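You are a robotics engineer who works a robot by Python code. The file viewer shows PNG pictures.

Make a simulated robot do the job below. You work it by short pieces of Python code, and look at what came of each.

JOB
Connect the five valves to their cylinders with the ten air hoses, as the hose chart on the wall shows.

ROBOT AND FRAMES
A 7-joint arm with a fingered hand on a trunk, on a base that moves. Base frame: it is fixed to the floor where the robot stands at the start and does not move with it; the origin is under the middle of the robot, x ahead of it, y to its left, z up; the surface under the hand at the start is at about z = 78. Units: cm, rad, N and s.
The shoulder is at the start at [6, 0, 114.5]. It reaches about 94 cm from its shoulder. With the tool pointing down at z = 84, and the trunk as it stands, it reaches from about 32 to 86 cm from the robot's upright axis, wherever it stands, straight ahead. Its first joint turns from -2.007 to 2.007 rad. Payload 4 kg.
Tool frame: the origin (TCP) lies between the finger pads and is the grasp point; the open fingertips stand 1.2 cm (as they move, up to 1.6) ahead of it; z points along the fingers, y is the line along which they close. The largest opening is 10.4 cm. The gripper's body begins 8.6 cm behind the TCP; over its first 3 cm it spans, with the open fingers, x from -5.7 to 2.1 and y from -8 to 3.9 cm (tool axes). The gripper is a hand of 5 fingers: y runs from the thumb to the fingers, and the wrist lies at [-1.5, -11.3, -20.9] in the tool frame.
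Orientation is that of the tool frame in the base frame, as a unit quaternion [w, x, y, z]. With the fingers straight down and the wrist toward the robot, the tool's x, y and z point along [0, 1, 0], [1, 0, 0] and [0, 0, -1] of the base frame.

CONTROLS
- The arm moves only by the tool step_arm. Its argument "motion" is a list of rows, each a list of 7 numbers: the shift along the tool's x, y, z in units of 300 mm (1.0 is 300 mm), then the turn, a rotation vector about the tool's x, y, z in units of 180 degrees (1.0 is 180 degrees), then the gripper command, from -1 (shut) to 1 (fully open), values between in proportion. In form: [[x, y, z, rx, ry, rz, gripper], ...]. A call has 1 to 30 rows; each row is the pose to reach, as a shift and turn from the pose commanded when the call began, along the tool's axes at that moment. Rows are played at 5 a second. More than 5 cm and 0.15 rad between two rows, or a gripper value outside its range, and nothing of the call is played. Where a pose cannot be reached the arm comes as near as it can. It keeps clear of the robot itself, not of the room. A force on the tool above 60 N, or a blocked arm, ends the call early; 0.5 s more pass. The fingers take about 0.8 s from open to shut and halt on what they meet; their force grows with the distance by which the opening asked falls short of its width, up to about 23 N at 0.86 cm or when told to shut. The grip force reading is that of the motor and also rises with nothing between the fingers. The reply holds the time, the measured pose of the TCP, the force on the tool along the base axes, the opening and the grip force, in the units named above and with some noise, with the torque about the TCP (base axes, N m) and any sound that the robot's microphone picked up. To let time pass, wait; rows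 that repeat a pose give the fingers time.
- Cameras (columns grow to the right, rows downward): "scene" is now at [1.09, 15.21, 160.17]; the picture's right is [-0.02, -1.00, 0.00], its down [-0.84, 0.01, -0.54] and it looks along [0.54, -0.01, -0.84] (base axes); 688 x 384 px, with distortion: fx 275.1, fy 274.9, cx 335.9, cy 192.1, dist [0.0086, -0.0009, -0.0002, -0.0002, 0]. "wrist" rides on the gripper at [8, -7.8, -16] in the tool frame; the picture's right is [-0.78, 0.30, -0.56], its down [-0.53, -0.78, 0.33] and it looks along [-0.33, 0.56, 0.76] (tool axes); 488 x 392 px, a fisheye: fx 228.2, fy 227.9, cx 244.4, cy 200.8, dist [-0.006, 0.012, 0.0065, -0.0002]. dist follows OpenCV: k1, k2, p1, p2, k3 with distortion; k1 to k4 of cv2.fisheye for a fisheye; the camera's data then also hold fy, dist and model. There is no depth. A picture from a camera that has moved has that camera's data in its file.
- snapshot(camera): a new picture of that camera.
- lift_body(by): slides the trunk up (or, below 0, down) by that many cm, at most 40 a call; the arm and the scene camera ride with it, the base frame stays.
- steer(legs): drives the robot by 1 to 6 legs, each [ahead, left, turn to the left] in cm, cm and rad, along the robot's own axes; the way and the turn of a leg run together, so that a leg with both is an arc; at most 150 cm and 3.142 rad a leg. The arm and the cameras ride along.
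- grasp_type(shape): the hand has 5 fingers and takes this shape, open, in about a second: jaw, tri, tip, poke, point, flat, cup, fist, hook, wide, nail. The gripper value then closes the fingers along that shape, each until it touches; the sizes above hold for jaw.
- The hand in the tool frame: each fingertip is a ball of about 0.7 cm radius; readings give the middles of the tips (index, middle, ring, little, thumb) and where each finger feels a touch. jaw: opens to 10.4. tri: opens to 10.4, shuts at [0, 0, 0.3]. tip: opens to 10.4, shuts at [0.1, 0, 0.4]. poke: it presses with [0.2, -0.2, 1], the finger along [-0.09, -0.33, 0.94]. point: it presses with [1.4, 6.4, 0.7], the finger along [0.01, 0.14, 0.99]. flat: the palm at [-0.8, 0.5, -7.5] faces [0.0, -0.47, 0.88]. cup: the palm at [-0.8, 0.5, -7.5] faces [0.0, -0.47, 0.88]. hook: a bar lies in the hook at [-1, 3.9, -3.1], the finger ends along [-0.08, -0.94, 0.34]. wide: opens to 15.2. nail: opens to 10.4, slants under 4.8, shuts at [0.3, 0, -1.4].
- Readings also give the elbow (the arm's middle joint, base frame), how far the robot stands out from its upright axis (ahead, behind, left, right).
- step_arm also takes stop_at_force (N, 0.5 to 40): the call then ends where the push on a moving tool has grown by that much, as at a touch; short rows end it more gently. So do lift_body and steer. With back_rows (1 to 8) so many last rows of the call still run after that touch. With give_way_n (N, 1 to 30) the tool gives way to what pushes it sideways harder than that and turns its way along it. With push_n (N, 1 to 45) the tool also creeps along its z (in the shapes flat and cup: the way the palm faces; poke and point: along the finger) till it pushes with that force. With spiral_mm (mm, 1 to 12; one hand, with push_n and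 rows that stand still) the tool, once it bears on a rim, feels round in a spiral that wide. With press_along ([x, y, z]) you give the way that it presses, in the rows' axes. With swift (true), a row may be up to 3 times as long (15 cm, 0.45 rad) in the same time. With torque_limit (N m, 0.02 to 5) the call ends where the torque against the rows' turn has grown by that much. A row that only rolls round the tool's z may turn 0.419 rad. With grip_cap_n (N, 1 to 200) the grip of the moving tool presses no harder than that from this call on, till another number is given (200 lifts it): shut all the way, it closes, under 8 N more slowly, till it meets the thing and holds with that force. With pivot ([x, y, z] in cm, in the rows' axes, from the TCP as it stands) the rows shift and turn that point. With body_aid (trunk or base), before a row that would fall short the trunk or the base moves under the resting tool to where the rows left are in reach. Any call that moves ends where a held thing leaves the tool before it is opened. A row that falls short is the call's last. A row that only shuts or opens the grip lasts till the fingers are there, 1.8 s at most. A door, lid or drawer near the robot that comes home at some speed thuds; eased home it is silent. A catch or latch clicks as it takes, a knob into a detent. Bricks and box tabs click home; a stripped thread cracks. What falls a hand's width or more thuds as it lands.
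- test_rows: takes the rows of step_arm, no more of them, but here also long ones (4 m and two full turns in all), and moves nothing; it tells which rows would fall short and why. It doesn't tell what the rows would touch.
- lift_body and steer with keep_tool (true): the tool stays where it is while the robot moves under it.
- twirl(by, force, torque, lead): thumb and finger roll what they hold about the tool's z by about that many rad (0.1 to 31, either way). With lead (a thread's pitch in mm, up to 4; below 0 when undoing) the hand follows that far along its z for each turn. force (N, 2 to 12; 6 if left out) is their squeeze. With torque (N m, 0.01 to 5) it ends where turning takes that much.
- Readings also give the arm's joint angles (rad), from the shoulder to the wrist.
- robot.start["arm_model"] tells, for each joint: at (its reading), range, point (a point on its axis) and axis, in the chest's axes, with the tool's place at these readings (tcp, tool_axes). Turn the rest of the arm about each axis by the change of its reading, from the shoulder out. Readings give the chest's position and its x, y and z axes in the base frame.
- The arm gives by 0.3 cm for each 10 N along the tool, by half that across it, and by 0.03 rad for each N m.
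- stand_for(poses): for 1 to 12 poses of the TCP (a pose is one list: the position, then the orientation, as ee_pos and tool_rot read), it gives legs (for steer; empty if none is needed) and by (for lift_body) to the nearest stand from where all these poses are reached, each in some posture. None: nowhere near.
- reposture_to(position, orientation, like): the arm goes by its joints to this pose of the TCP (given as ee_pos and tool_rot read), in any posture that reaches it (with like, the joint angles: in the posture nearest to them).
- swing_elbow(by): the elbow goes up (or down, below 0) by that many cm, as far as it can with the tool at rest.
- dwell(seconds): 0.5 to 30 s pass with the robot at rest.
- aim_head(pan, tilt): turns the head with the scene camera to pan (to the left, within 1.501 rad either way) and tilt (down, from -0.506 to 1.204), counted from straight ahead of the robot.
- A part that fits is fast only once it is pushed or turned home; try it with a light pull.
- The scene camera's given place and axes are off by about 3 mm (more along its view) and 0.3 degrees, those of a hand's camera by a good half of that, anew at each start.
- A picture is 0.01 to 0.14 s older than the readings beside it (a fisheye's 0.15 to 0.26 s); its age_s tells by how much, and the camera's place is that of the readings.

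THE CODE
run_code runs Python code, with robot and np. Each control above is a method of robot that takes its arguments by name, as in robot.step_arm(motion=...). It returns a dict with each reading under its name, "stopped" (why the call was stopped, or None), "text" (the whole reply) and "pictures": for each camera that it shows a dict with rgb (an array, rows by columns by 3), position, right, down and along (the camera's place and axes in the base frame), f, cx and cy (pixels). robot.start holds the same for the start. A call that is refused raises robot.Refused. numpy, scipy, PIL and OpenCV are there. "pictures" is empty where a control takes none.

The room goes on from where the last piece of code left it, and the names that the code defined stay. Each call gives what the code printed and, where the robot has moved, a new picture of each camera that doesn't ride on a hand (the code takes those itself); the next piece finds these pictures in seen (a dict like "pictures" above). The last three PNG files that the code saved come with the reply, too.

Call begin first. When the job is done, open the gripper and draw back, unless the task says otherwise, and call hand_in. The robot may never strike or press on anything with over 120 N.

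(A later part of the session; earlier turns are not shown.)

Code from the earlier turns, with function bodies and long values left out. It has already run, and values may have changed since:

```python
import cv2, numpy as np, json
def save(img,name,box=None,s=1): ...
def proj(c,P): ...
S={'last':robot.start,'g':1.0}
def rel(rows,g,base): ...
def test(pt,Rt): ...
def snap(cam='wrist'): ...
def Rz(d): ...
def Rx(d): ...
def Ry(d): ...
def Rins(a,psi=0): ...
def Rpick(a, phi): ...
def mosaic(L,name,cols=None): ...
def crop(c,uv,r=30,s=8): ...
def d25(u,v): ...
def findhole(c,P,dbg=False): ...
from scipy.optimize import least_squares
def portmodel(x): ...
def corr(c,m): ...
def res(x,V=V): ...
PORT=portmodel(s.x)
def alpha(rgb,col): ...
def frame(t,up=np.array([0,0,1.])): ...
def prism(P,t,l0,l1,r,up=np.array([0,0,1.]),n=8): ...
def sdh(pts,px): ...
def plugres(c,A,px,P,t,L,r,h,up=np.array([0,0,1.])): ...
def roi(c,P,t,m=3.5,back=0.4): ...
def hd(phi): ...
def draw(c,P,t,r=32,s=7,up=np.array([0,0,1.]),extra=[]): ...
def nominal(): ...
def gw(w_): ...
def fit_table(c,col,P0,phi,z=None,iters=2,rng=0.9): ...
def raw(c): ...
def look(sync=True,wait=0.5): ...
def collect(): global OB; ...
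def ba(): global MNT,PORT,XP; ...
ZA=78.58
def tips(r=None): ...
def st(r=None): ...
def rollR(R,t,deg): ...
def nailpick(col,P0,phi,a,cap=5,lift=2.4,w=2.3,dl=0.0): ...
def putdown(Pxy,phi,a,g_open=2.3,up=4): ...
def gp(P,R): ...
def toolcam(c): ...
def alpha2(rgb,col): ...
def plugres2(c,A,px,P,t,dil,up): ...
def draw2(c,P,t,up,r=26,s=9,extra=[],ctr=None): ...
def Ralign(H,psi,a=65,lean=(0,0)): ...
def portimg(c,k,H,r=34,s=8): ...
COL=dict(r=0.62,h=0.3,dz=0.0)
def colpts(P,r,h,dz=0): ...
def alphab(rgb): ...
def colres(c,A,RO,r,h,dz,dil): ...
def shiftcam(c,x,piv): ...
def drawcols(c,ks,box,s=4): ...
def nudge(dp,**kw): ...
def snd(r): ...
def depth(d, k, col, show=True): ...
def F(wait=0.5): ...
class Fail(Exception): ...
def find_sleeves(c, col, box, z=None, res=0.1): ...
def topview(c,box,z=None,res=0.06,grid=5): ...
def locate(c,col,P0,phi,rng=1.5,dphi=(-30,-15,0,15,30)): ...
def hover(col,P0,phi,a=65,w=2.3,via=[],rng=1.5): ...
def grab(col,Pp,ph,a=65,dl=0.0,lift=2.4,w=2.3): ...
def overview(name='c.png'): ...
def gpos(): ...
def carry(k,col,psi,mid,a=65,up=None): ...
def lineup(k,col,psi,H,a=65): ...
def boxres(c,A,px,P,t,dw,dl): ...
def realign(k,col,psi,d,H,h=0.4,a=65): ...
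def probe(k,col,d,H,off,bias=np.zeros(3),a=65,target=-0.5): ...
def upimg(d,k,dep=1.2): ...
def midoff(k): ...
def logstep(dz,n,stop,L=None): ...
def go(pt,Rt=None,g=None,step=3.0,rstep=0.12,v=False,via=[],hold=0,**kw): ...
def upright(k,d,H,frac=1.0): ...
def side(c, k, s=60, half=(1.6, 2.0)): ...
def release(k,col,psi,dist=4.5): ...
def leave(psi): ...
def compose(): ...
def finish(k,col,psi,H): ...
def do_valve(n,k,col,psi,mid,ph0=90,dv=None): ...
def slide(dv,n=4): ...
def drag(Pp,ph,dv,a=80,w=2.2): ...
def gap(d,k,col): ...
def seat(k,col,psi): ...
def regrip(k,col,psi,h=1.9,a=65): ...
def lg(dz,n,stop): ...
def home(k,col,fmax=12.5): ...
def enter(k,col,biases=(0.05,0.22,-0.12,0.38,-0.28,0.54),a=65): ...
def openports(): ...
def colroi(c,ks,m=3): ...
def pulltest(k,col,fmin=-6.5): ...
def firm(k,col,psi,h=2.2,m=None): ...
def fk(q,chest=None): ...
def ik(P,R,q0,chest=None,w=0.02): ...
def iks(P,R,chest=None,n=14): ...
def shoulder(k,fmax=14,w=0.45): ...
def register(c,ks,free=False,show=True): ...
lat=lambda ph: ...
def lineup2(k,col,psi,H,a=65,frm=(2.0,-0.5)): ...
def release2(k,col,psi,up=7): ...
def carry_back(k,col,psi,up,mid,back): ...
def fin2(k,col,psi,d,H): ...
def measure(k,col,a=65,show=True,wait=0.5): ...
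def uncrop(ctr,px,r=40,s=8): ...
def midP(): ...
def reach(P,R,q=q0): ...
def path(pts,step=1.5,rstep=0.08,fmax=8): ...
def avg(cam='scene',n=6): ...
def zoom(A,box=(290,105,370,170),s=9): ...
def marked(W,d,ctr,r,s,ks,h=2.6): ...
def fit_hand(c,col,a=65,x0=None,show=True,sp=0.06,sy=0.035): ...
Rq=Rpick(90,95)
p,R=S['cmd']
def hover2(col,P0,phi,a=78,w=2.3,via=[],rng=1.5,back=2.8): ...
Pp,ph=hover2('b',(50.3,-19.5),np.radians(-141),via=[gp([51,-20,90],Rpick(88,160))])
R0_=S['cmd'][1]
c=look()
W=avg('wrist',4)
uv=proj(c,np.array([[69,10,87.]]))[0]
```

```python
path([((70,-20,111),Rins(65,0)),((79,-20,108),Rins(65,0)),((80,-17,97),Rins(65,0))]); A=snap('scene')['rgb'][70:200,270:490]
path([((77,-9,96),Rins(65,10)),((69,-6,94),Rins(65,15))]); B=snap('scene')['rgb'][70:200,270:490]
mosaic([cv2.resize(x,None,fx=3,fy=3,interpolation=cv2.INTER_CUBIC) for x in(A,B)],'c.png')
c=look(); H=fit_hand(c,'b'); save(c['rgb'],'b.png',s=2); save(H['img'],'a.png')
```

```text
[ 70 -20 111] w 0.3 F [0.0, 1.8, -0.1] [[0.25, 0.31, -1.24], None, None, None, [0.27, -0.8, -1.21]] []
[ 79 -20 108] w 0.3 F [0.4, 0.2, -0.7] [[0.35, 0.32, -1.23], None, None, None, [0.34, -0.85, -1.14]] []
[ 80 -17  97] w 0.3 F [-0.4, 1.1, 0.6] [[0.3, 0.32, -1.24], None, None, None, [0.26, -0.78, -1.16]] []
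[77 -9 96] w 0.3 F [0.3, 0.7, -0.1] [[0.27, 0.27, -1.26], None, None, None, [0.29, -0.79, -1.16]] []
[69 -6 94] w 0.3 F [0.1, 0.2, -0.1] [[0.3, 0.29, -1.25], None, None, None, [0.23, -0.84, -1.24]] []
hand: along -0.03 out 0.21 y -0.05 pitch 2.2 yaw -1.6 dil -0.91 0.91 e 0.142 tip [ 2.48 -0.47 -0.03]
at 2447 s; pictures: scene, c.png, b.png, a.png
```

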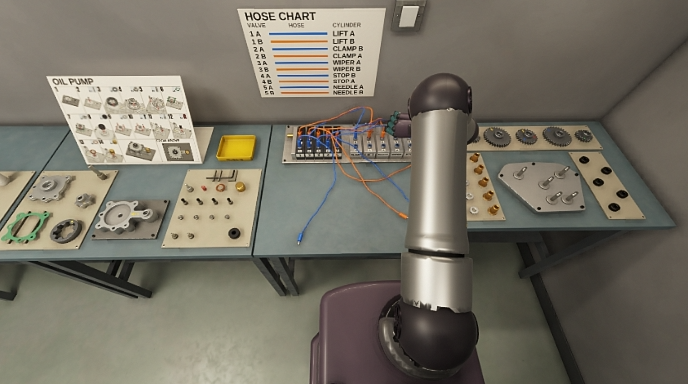

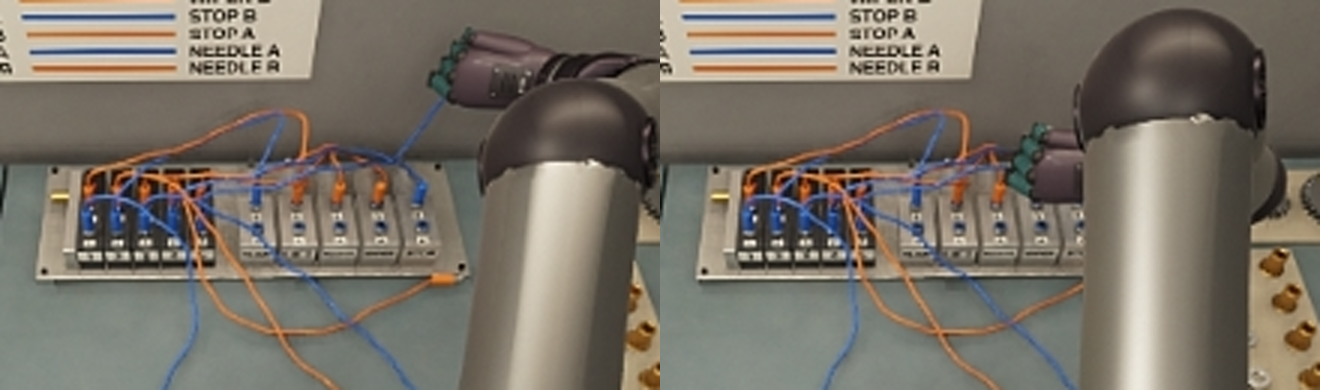

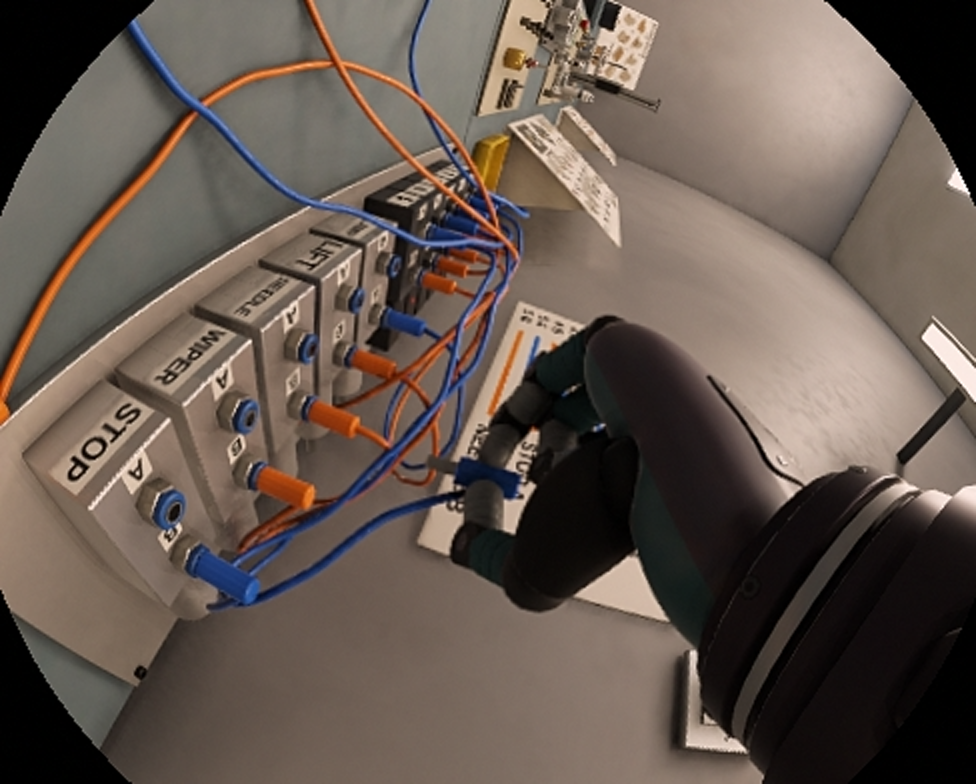

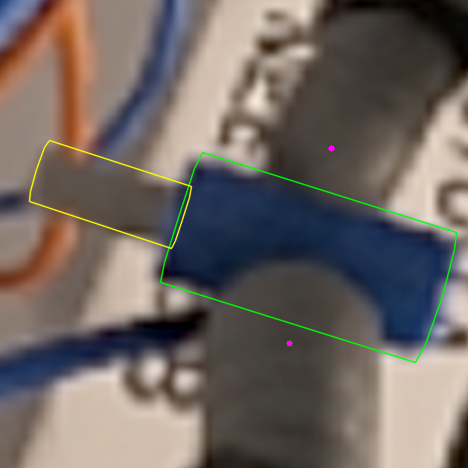

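```python
S['x0']=H['x'].copy()
d,H,off=lineup2('NEEDLEA','b',10,H,frm=(-1,-0.5)); overview('c.png');
```

```text
hand*: along -0.04 out 0.21 y -0.07 pitch 2.6 yaw -2.2 dil -0.55 0.92 e 0.099 n 349 tip [ 2.46 -0.51 -0.02]
reg [0.01 0.   0.01] [-0.5  0.4  2.7] [-0.82  0.69  0.34 -0.  ] 9 e 0.244
local [ 0.02 -0.02  0.05]
tip-port [-0.04 -0.06  0.42] axis [-0.  0. -1.] F [0.11, 0.04, -0.47]
at 2452 s; pictures: scene, a.png, b.png, c.png
```

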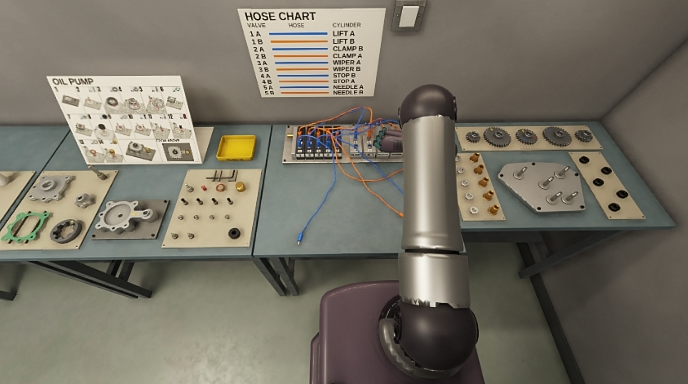

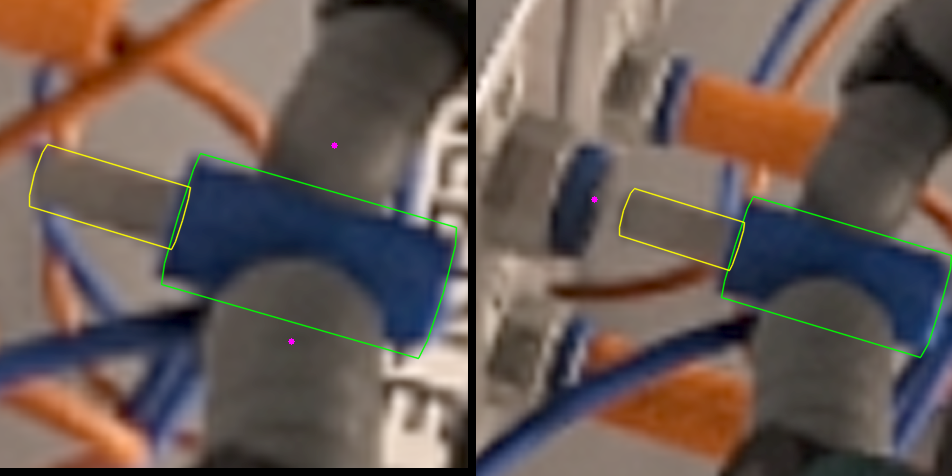

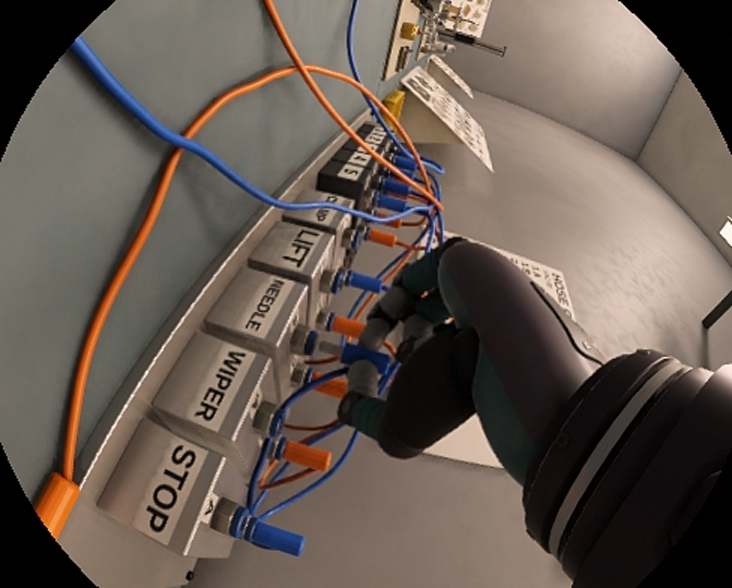

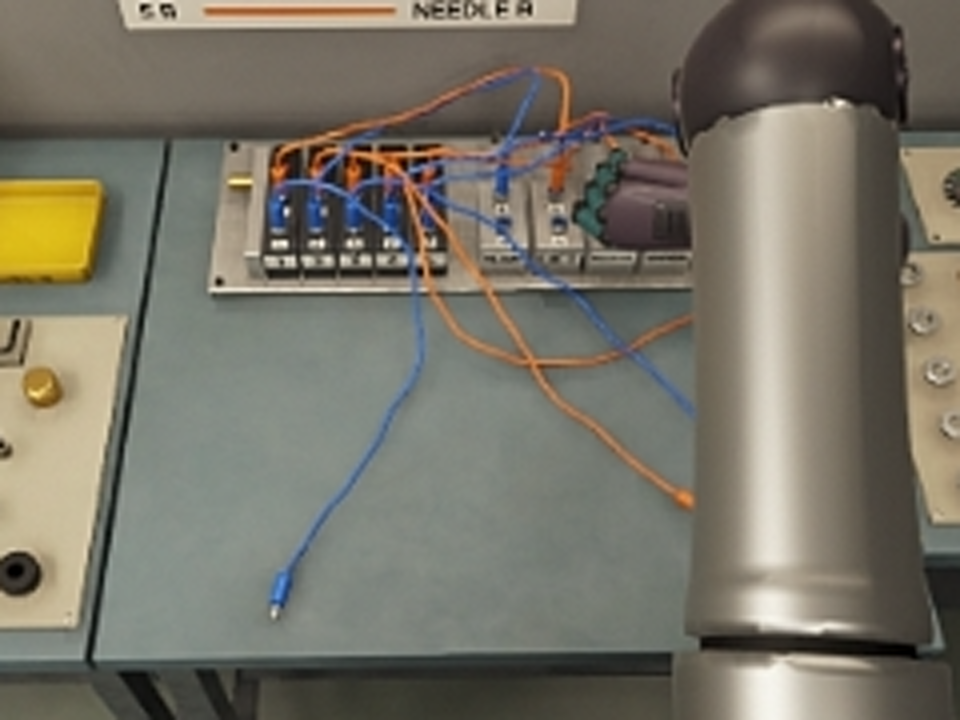

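```python
fin2('NEEDLEA','b',10,d,H); S['x0']=None; overview('c.png');
```

```text
hand*: along -0.04 out 0.21 y -0.07 pitch 2.6 yaw -2.2 dil -0.60 0.90 e 0.107 n 349 tip [ 2.46 -0.51 -0.02]
reg [-0.04 -0.03  0.05] [-1.   0.6  4.3] [-0.96  0.69  0.34 -0.  ] 9 e 0.245
local [ 0.01 -0.01  0.04]
tip-port [-0.01 -0.02  0.41] axis [-0.01  0.   -1.  ] F [-0.12, -0.36, -0.31]
bias 0.05 0.07/0.3 > 0.07/0.1 0.01/0.0 -0.14/1.6 -0.23/2.4 -0.34/4.0 -0.32/6.1 [-0.05,0.03] -0.51/3.4 off [ 0.01  0.04 -0.51] F [ 0.56 -0.51  3.37] along -0.11 y -0.06 pitch 3.1 yaw -3.0 e 0.16 w 0.21
open: gap 0.71 mid [-0.33  0.31  2.03]
push 2.5 4.7 7.2 10.2 12.8 14.4 16.4 18.1 19.3 [-0.14 -1.67 19.32] mid [-0.11  0.09  1.64] gap 0.29 []
open: gap 0.29 mid [-0.14 -0.12  1.72]
push 2.6 5.7 8.9 9.2* 10.3* 13.8* 17.4* [-2.43  0.32 17.35] mid [-0.1  -0.1   1.75] gap 0.02 ['heard: snap']
pull 12.3 10.2 5.7 3.3 2.1/0.02 0.8/0.02 0.1/0.02 -0.1/0.02 -2.7/0.02 -3.0/0.08 -3.3/0.08 -3.2/0.29 mid [-0.14 -0.09  2.31] []
home 0.1 5.1 7.3 9.2 8.9 9.2 12.1 14.1 gap 0.02 mid [-0.29 -0.11  1.84]
final gap 0.02
at 2538 s; pictures: scene, c.png
```

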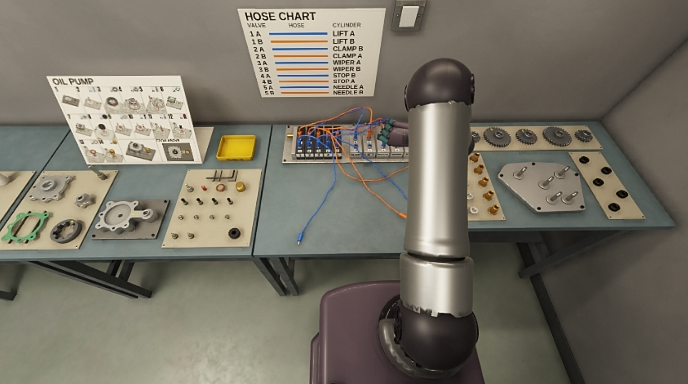

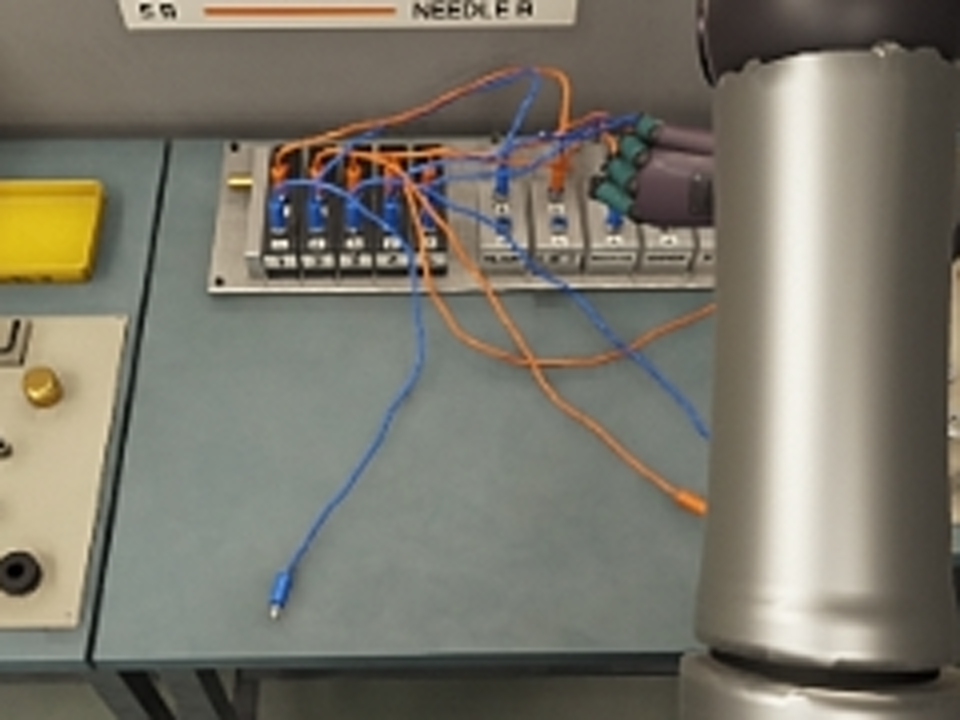

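```python
Pp,ph=hover2('b',(43.1,-13.3),np.radians(-158),via=[gp([56,-8,97],Rins(40,0)),gp([48,-12,94],Rpick(85,195))],w=2.0)
H=grab('b',Pp,ph,w=2.0); print(S['last']['joint angles'])
```

```text
plug [ 43.23 -13.28  78.58] -156.2 e 0.097 sc 1.0 [-0.052, 1.278, -0.747, 1.358, -2.183, -1.566, 0.304]
G at [ 43.07 -13.14  78.81] None
z idx 81.16 th 81.15 tips [ 0.32  0.84 -1.42] [ 0.27 -1.29 -1.45] touch [[0.22, 0.26, -1.25], None, None, None, [0.2, -0.82, -1.33]] w 0.56 gf 9.8 F [0.2, 0.15, -0.27]
hand: along -0.15 out 0.20 y -0.01 pitch 0.6 yaw -0.5 dil -0.02 1.44 e 0.098 tip [ 2.38 -0.26 -0.22]
[-0.075, 1.396, -0.773, 1.269, -2.272, -1.639, 0.421]
at 2553 s; pictures: scene, a.png
```

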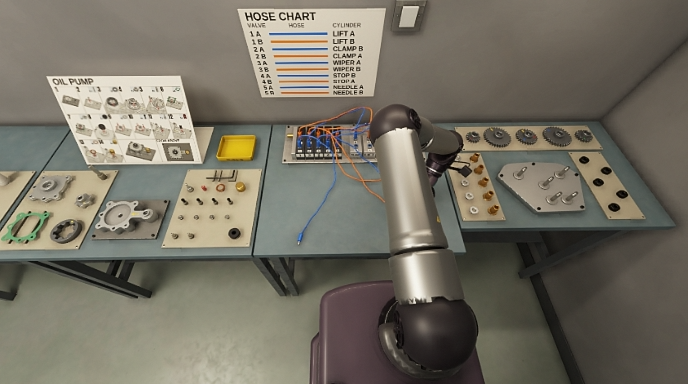

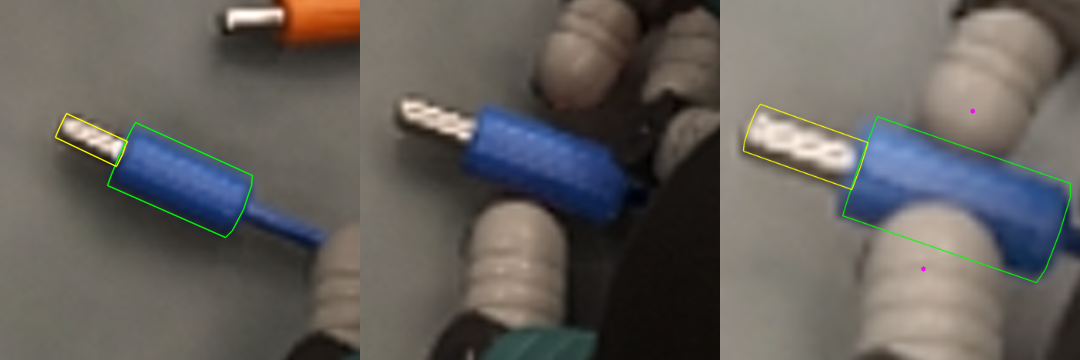

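```python
R0_=S['cmd'][1]
path([((47,-13,89),R0_),((55,-14,98),Rpick(90,190)),((64,-15,105),Rins(65,0)),((70,-14,111),Rins(65,0))])
c=look(); H=fit_hand(c,'b'); W=avg('wrist',3); uv=proj(c,np.array([[69,10,87.]]))[0]; L=[marked(W,c,uv,50,6,[f'{i}{x}' for i in range(1,6) for x in 'AB'],h=1.3)]
path([((79,-14,108),Rins(65,0)),((80,-15,97),Rins(65,0))]); A=snap('scene')['rgb'][70:200,270:490]
path([((77,-13,96),Rins(65,10)),((69,-11,94),Rins(65,20))]); B=snap('scene')['rgb'][70:200,270:490]
mosaic([cv2.resize(x,None,fx=3,fy=3,interpolation=cv2.INTER_CUBIC) for x in(A,B)],'c.png')
c=look(); H=fit_hand(c,'b'); save(c['rgb'],'b.png',s=2); mosaic(L+[cv2.resize(H['img'],(600,600))],'a.png')
```

```text
[ 47 -13  89] w 0.56 F [0.3, -0.1, -0.1] [[0.26, 0.31, -1.26], None, None, None, [0.17, -0.78, -1.36]] []
[ 55 -14  98] w 0.56 F [-0.1, 0.0, 0.0] [[0.21, 0.29, -1.19], None, None, None, [0.16, -0.84, -1.27]] []
[ 64 -15 105] w 0.55 F [0.2, 0.5, -1.1] [[0.18, 0.45, -1.26], None, None, None, [0.21, -0.86, -1.25]] []
[ 70 -14 111] w 0.55 F [0.2, 0.2, -0.4] [[0.24, 0.31, -1.2], None, None, None, [0.3, -0.77, -1.35]] []
hand: along -0.20 out 0.20 y -0.06 pitch 1.2 yaw -1.0 dil -0.57 1.36 e 0.111 tip [ 2.31 -0.33 -0.21]
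[ 79 -14 108] w 0.55 F [-0.2, -0.2, -0.7] [[0.18, 0.23, -1.18], None, None, None, [0.12, -0.81, -1.32]] []
[ 80 -15  97] w 0.55 F [0.4, -0.4, 0.2] [[0.15, 0.35, -1.21], None, None, None, [0.15, -0.79, -1.33]] []
[ 77 -13  96] w 0.55 F [0.7, -0.1, 0.8] [[0.23, 0.31, -1.21], None, None, None, [0.12, -0.74, -1.26]] []
[ 69 -11  94] w 0.55 F [-0.9, 0.3, -0.7] [[0.28, 0.25, -1.2], None, None, None, [0.18, -0.82, -1.26]] []
hand: along -0.16 out 0.21 y -0.04 pitch 0.1 yaw -0.2 dil -0.87 0.81 e 0.102 tip [ 2.37 -0.27 -0.24]
at 2570 s; pictures: scene, c.png, b.png, a.png
```

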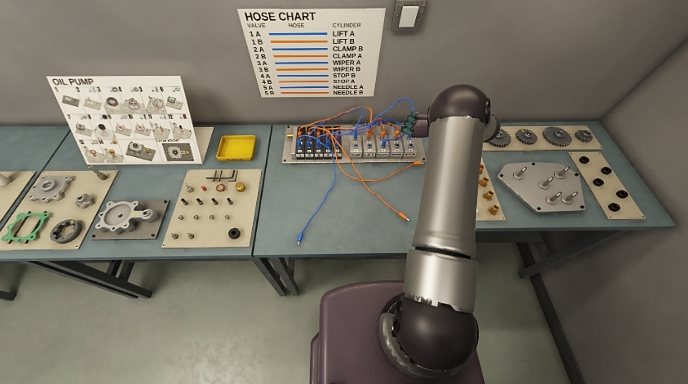

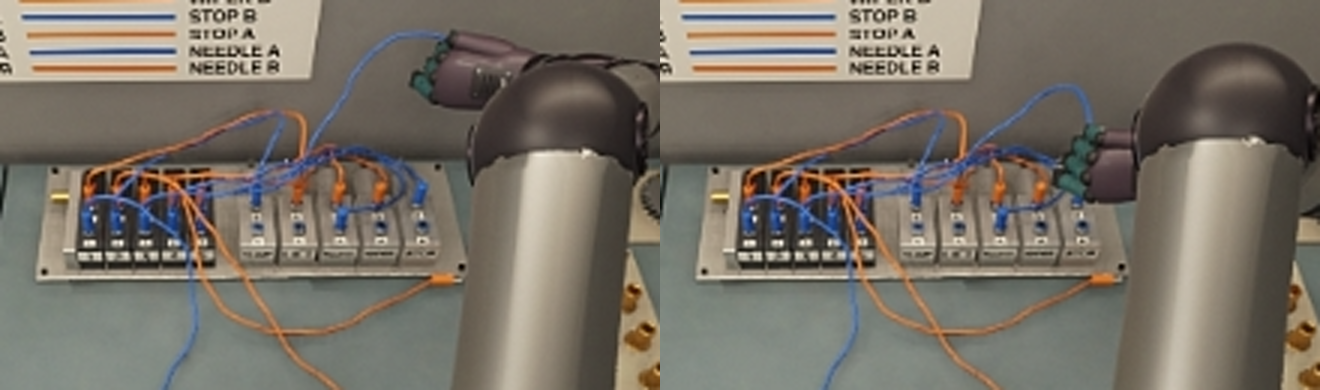

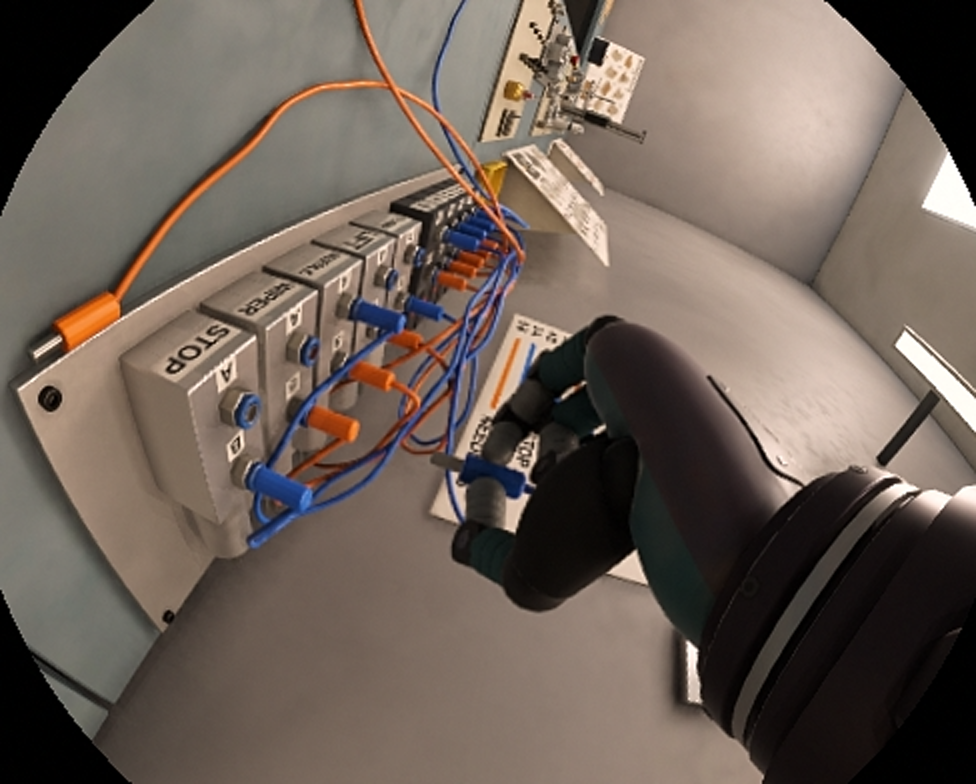

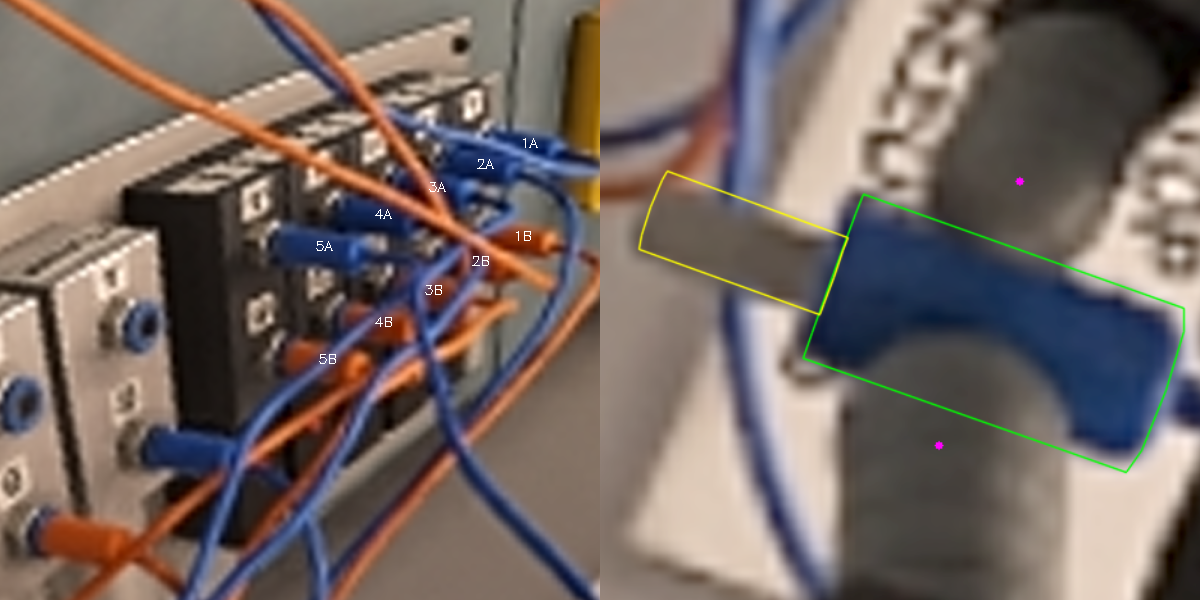

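```python
S['x0']=H['x'].copy()
d,H,off=lineup2('WIPERA','b',23,H,frm=(-1,-1)); overview('c.png');
```

```text
hand*: along -0.16 out 0.21 y -0.06 pitch 1.0 yaw -1.6 dil -0.43 0.78 e 0.120 n 327 tip [ 2.35 -0.36 -0.2 ]
reg [-0.14  0.23 -0.07] [-0.2 -1.1  8.1] [0.76 0.69 0.34 0.  ] 5 e 0.385
tip-port [-0.05  0.06  0.27] axis [ 0.02 -0.01 -1.  ] F [0.01, 0.05, 0.09]
at 2575 s; pictures: scene, a.png, b.png, c.png
```

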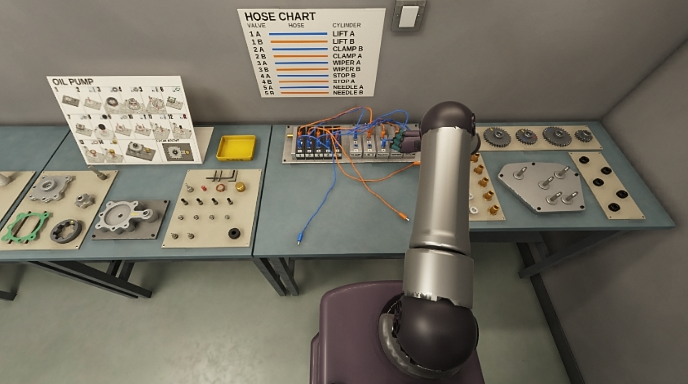

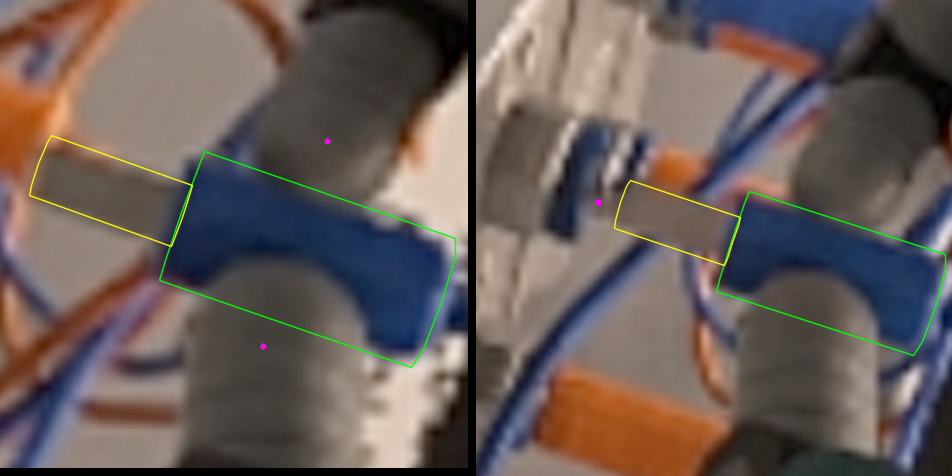

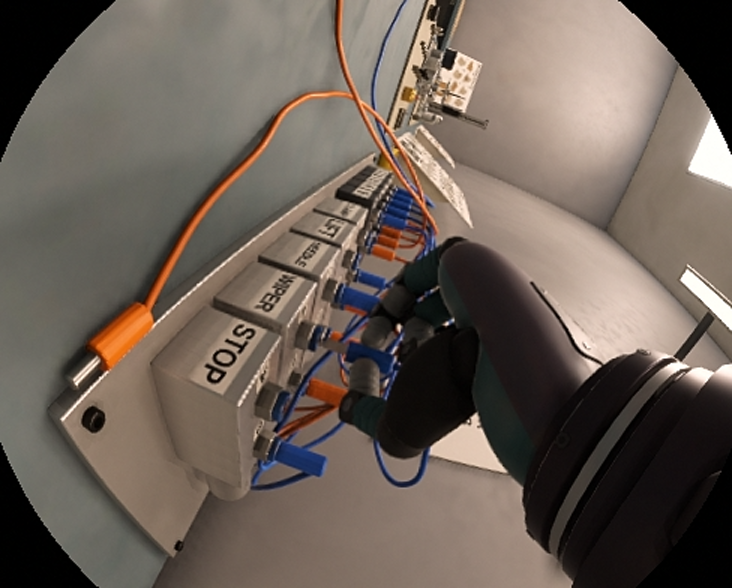

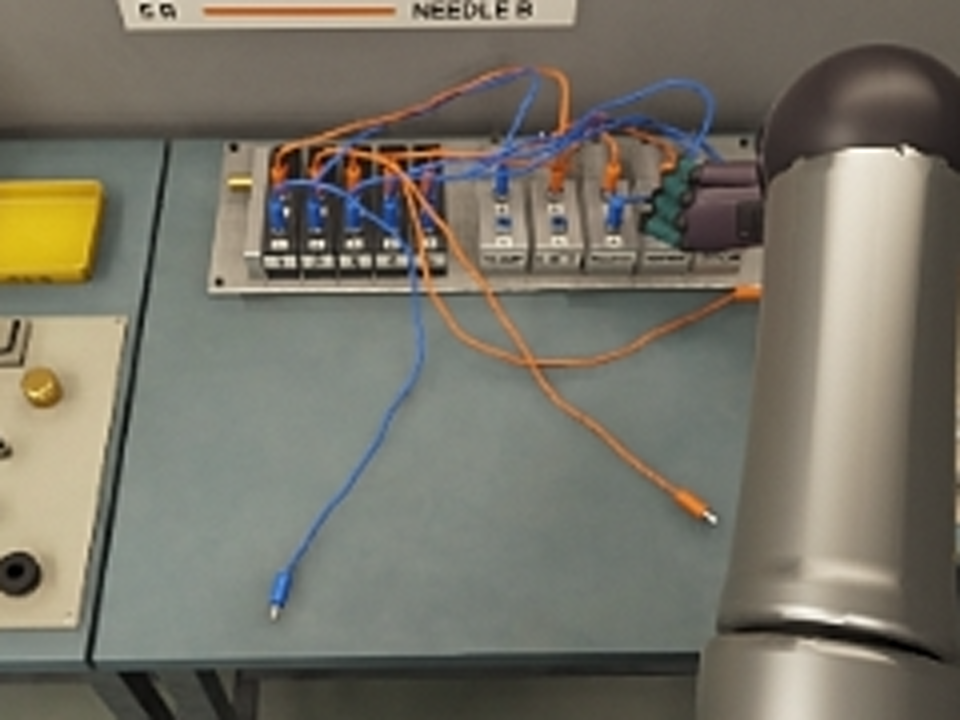

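```python
c=look(sync=False); H=fit_hand(c,'b'); L=[]
for ks in (None,['WIPERA'],['WIPERA','STOPA'],['WIPERA','LIFTA','CLAMPA']):
    d=c if ks is None else register(c,ks)
    p,R=d['pose']; print(ks,p+R@H['tip']-PORT['WIPERA']); L.append(portimg(d,'WIPERA',H,r=30,s=7))
mosaic(L,'a.png',2)
```

```text
hand*: along -0.17 out 0.21 y -0.07 pitch 1.3 yaw -1.8 dil -0.37 1.03 e 0.114 n 306 tip [ 2.34 -0.37 -0.19]
None [ 0.1  -0.16  0.35]
no collars
['WIPERA'] [ 0.1  -0.16  0.35]
reg [ 0.37  0.25 -0.17] [ 0.4 -0.5 -1.9] [1.4  0.69 0.34 0.  ] 2 e 0.348
['WIPERA', 'STOPA'] [0.47 0.09 0.18]
no collars
['WIPERA', 'LIFTA', 'CLAMPA'] [ 0.1  -0.16  0.35]
at 2576 s; pictures: scene, a.png
```

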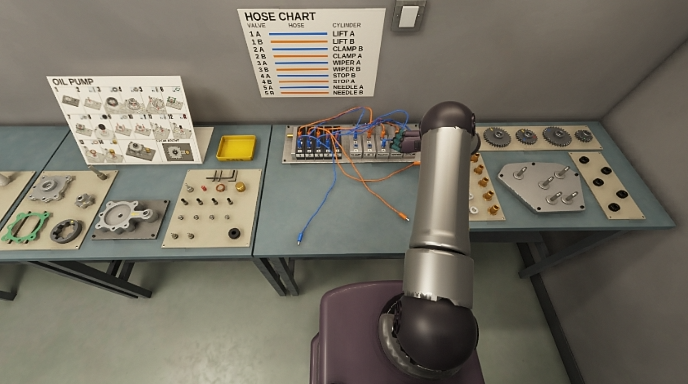

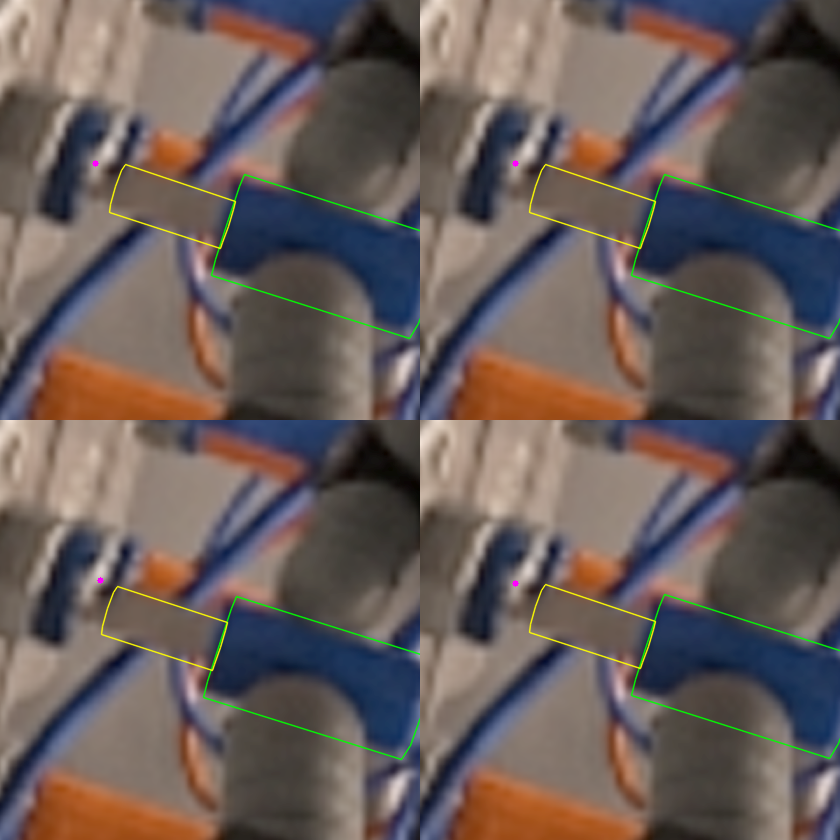

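```python
alphab_old=alphab
def alphab_n(rgb):
    f=rgb.astype(float); v=(f[...,2]-f[...,0])/(f[...,2]+8); return np.clip((v+0.1)/0.5,0,1)
alphab=alphab_n
L=[]
for i in range(3):
    c=look(sync=False); H=fit_hand(c,'b',show=False); d=register(c,['WIPERA']); p,R=d['pose']; print(p+R@H['tip']-PORT['WIPERA']); L.append(portimg(d,'WIPERA',H,r=30,s=7))
uv=proj(d,PORT['WIPERA'][None])[0]; L.append(crop(np.dstack([(255*alphab(d['rgb'])).astype(np.uint8)]*3),uv,30,7))
mosaic(L,'a.png',2); alphab=alphab_old
```

```text
no collars
[ 0.09 -0.15  0.35]
no collars
[ 0.09 -0.15  0.35]
no collars
[ 0.1  -0.16  0.34]
at 2577 s; pictures: scene, a.png
```

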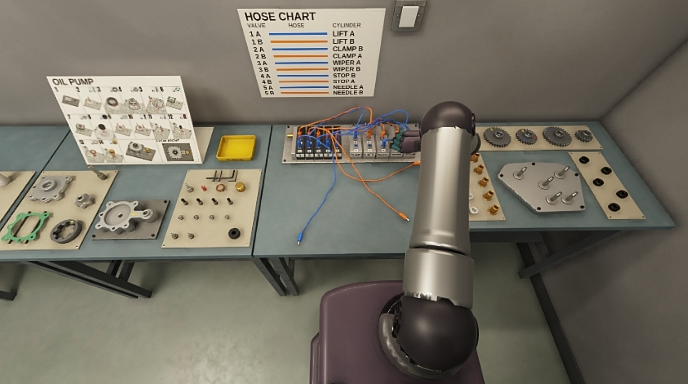

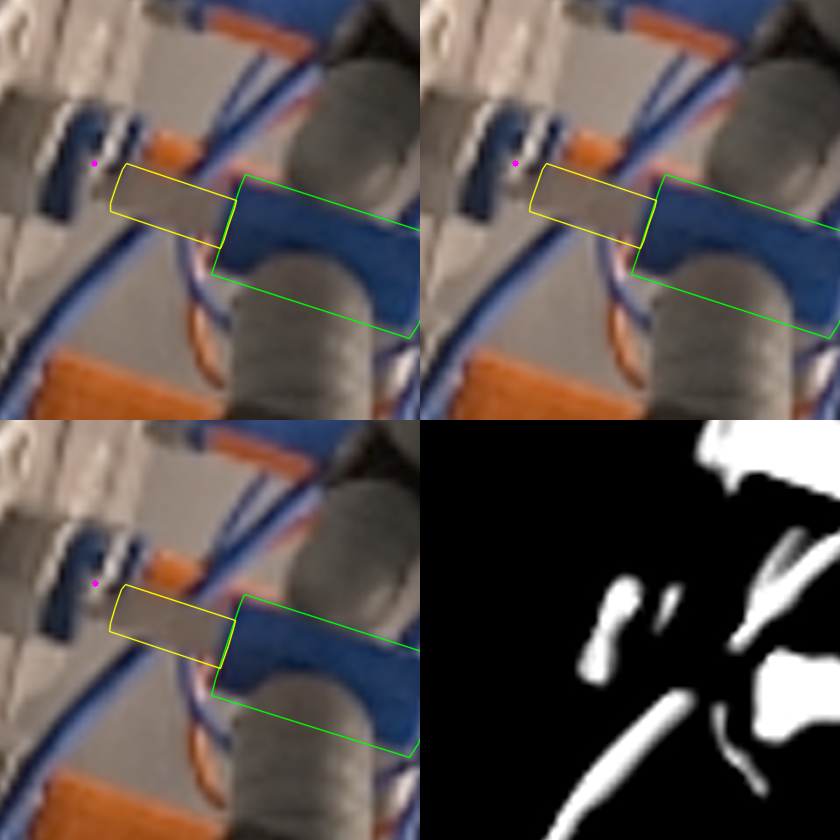

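```python
def localreg(c,k,H=None,show=False):
    A=alphab(c['rgb']); piv=c['pose'][0]; v=PORT[k]-c['position']; v/=np.linalg.norm(v); e1=np.cross(v,[0,0,1.]); e1/=np.linalg.norm(e1); e2=np.cross(e1,v); x=np.zeros(3)
    sh=lambda y: shiftcam(c,np.r_[y[0]*e1+y[1]*e2,0,0,0],piv)
    for it in range(2):
        pts=proj(sh(x),colpts(PORT[k],COL['r'],COL['h'],COL['dz'])); lo=np.floor(pts.min(0)-5).astype(int); hi=np.ceil(pts.max(0)+5).astype(int)
        yy,xx=np.mgrid[lo[1]:hi[1]+1,lo[0]:hi[0]+1]; px=np.c_[xx.ravel(),yy.ravel()]; px=px[sdh(pts,px)<(3.5 if it==0 else 2.5)]
        if H is not None:
            p,R=c['pose']; q=proj(c,prism(p+R@H['P'],R@H['t'],-1.2,1.3,0.6,R@H['n0'])); px=px[sdh(q,px)>1.5]
        f=lambda y: np.r_[colres(sh(y-1),A,{k:px},COL['r'],COL['h'],COL['dz'],y[2]-1)/0.6,(y[:2]-1)/0.25,(y[2]-1+0.9)/0.6]
        so=least_squares(f,x+1,diff_step=1e-3,loss='soft_l1',f_scale=0.7); x=so.x-1
    e=float(np.std(so.fun[:-3])*0.6)
    if show: print('loc',x,'e',round(e,3))
    if np.abs(x[:2]).max()>0.35: print('loc rejected',x); return c
    return sh(x)
measure_old=measure
def measure(k,col,a=65,show=True,wait=0.5):
    if not S.get('loc'): return measure_old(k,col,a,show,wait)
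    c=look(sync=False,wait=wait); H=fit_hand(c,col,a,show=show); d=localreg(c,k,H,show)
    p,R=d['pose']; off=p+R@H['tip']-PORT[k]; t=R@H['t']
    if show: print('tip-port',off,'axis',t,'F',c['r']['mean force'])
    return d,H,off
S['loc']=True; L=[]
for i in range(2):
    d,H,off=measure('WIPERA','b'); L.append(portimg(d,'WIPERA',H,r=30,s=7))
mosaic(L,'a.png',2)
```

```text
hand*: along -0.17 out 0.21 y -0.07 pitch 1.3 yaw -1.8 dil -0.37 1.02 e 0.114 n 308 tip [ 2.34 -0.37 -0.19]
loc [-0.06  0.07 -1.3 ] e 0.145
tip-port [ 0.06 -0.12  0.42] axis [ 0.02 -0.01 -1.  ] F [0.16, -0.15, 0.04]
hand*: along -0.16 out 0.21 y -0.07 pitch 1.2 yaw -1.9 dil -0.37 0.91 e 0.115 n 311 tip [ 2.35 -0.38 -0.19]
loc [-0.06  0.07 -1.27] e 0.139
tip-port [ 0.07 -0.12  0.4 ] axis [ 0.02 -0.02 -1.  ] F [-0.33, -0.17, -0.12]
at 2578 s; pictures: scene, a.png
```

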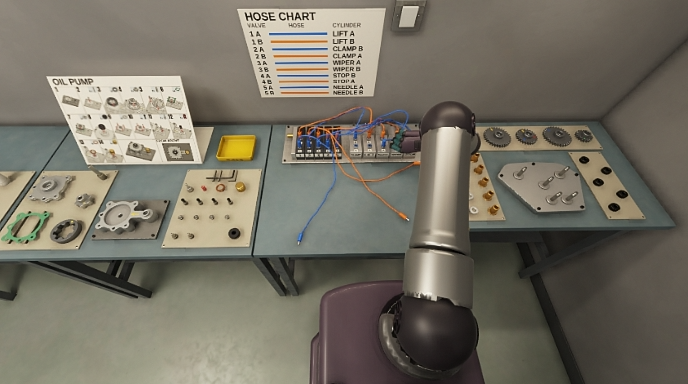

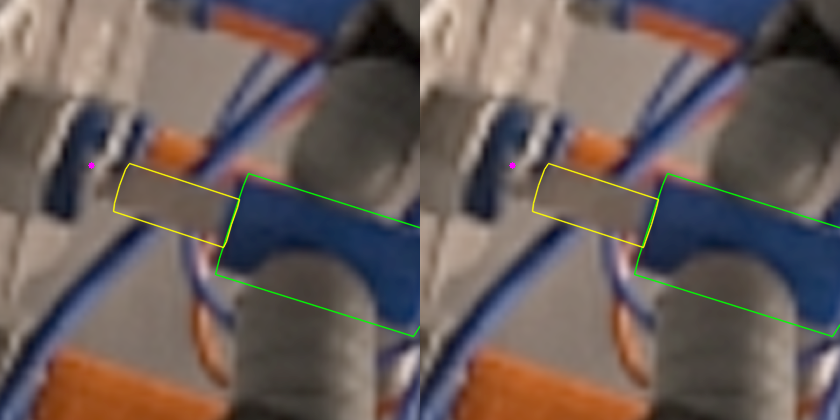

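```python
register_glob=register
def register(c,ks,free=False,show=True):
    if S.get('loc') and 'shift' in S: return shiftcam(c,np.r_[S['shift'],0,0,0],c['pose'][0])
    return register_glob(c,ks,free,show)
def measure(k,col,a=65,show=True,wait=0.5):
    if not S.get('loc'): return measure_old(k,col,a,show,wait)
    c=look(sync=False,wait=wait); H=fit_hand(c,col,a,show=show); d=localreg(c,k,H,show)
    if d is not c: S['shift']=d['position']-c['position']
    p,R=d['pose']; off=p+R@H['tip']-PORT[k]; t=R@H['t']
    if show: print('tip-port',off,'axis',t,'F',c['r']['mean force'])
    return d,H,off
fin2('WIPERA','b',23,d,H); S['x0']=None; S['loc']=False; overview('c.png');
```

```text
hand*: along -0.15 out 0.21 y -0.07 pitch 1.1 yaw -1.6 dil -0.31 0.88 e 0.110 n 330 tip [ 2.36 -0.36 -0.19]
loc [ 0.1   0.1  -1.78] e 0.105
tip-port [ 0.01 -0.01  0.43] axis [-0.  0. -1.] F [-0.56, 0.25, -0.08]
bias 0.05 0.11/0.3 > 0.14/-0.6 > 0.14/0.2 > 0.16/0.2 0.08/-0.1 > 0.08/-0.2 > 0.11/0.0 0.07/0.5 > 0.01/0.6 0.03/0.8 -0.13/1.6 -0.20/2.6 -0.33/3.9 -0.53/3.2 off [ 0.07 -0.07 -0.53] F [-0.05  0.1   3.23] along -0.20 y -0.04 pitch 1.6 yaw -2.7 e 0.12 w 0.55
open: gap 0.47 mid [-0.21  0.05  1.9 ]
push 3.8 6.4 8.3 11.5 8.7* 10.3* 14.5* 17.3* [ 0.09  0.45 17.31] mid [-0.22 -0.16  1.51] gap 0.02 ['heard: snap']
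pull 13.9 10.7 7.2 3.8 2.6/0.02 1.1/0.02 -0.4/0.02 0.4/0.02 -3.1/0.02 -3.4/0.02 -3.5/0.02 -3.3/0.23 -2.3/0.74 mid [-0.19 -0.15  2.39] []
home 4.0 5.0 5.7 8.8 10.5 12.5 8.7 10.6 13.5 16.0 gap 0.02 mid [-0.02 -0.25  1.31]
final gap 0.02
at 2655 s; pictures: scene, a.png, c.png
```

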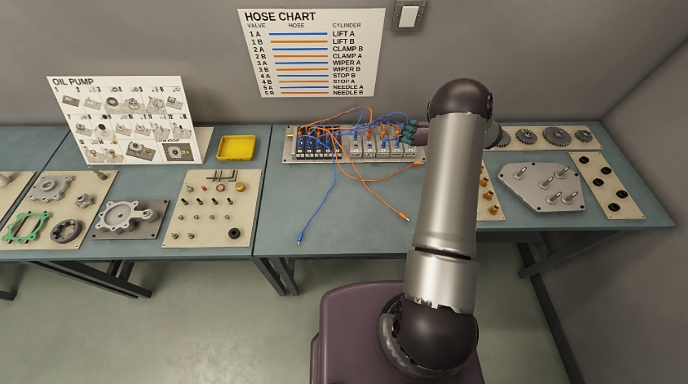

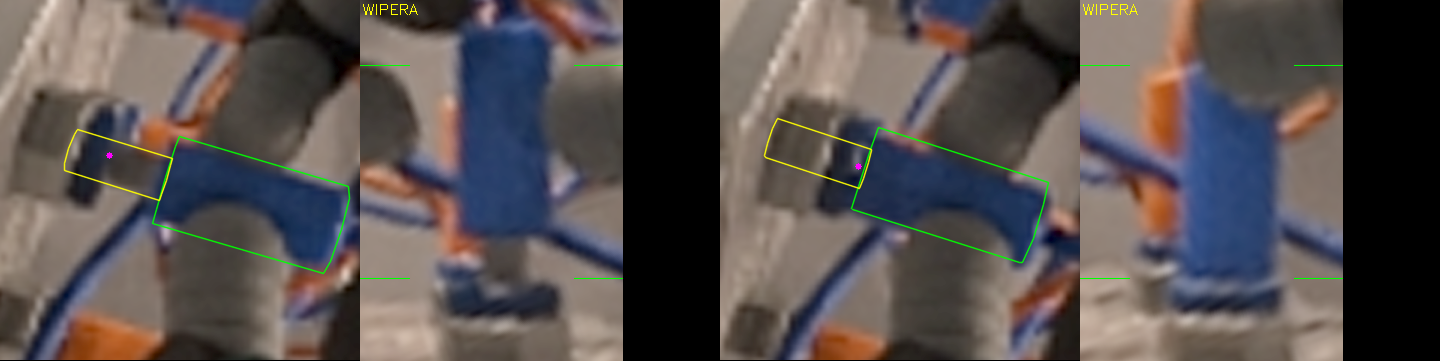

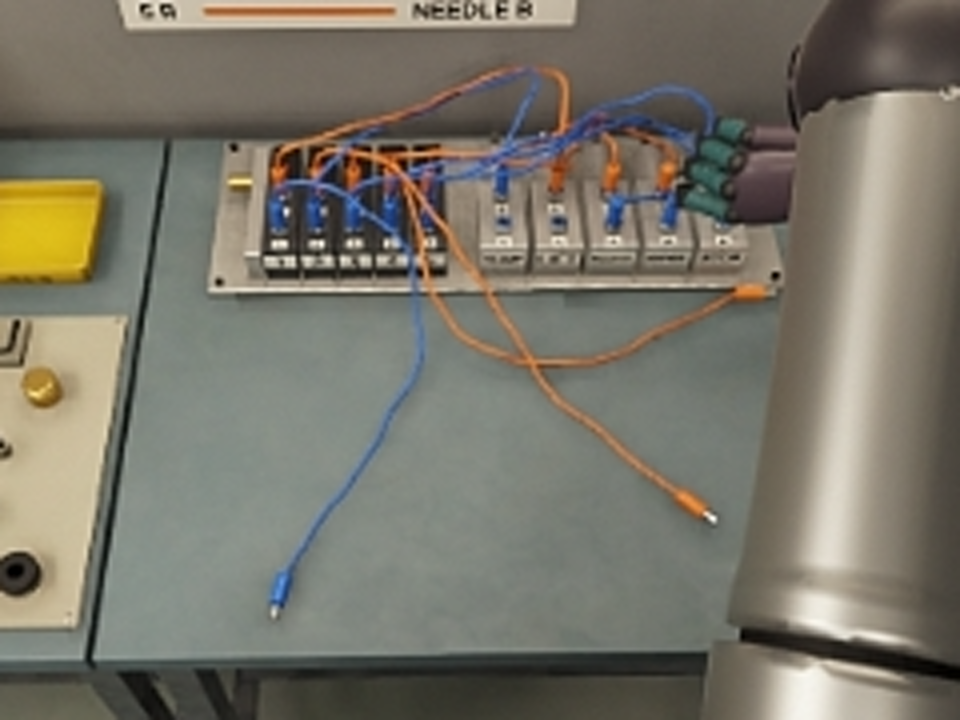

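```python
def pulltest(k,col,psi,fmin=-5.5,h=1.8):
    regrip(k,col,psi,h); d,m0=midoff(k); log=[]; ok=False; f=F(); print('start F',f)
    for i in range(10):
        r=nudge(np.r_[f[:2]*0.02,0.1],step=0.1); d,m=midoff(k); f=np.array(d['r']['mean force']); g_=gap(d,k,col); log.append(f"{f[2]:.1f}/{m[2]-m0[2]:.2f}/{g_:.2f}"+''.join(snd(r)))
        if f[2]<fmin: ok=True; break
        if g_>0.15 or m[2]-m0[2]>0.5: break
    S['L'].append(side(d,k,60)); print('pull',k,' '.join(log),'HOLDS' if ok else 'SLID'); return ok
S['loc']=True
ok=pulltest('WIPERA','b',23); home('WIPERA','b',13); d=release2('WIPERA','b',23); S['loc']=False
```

```text
gap 0.02 [0.05 0.01 1.76]
z idx 86.02 th 86.18 tips [ 0.39  0.83 -1.45] [ 0.24 -1.2  -1.52] touch [[0.42, 0.47, -1.49], None, None, None, [0.28, -0.7, -1.58]] w 0.67 gf 22.2 F [0.09, 0.82, 0.21]
start F [-0.01  1.44  0.01]
pull WIPERA -1.7/0.09/0.02 -4.8/0.16/0.02 -6.8/0.30/0.02 HOLDS
home -0.3 4.0 5.7 9.8 11.8 13.5 gap 0.02 mid [-0.02  0.04  1.78]
final gap 0.02
at 2686 s; pictures: scene, a.png
```

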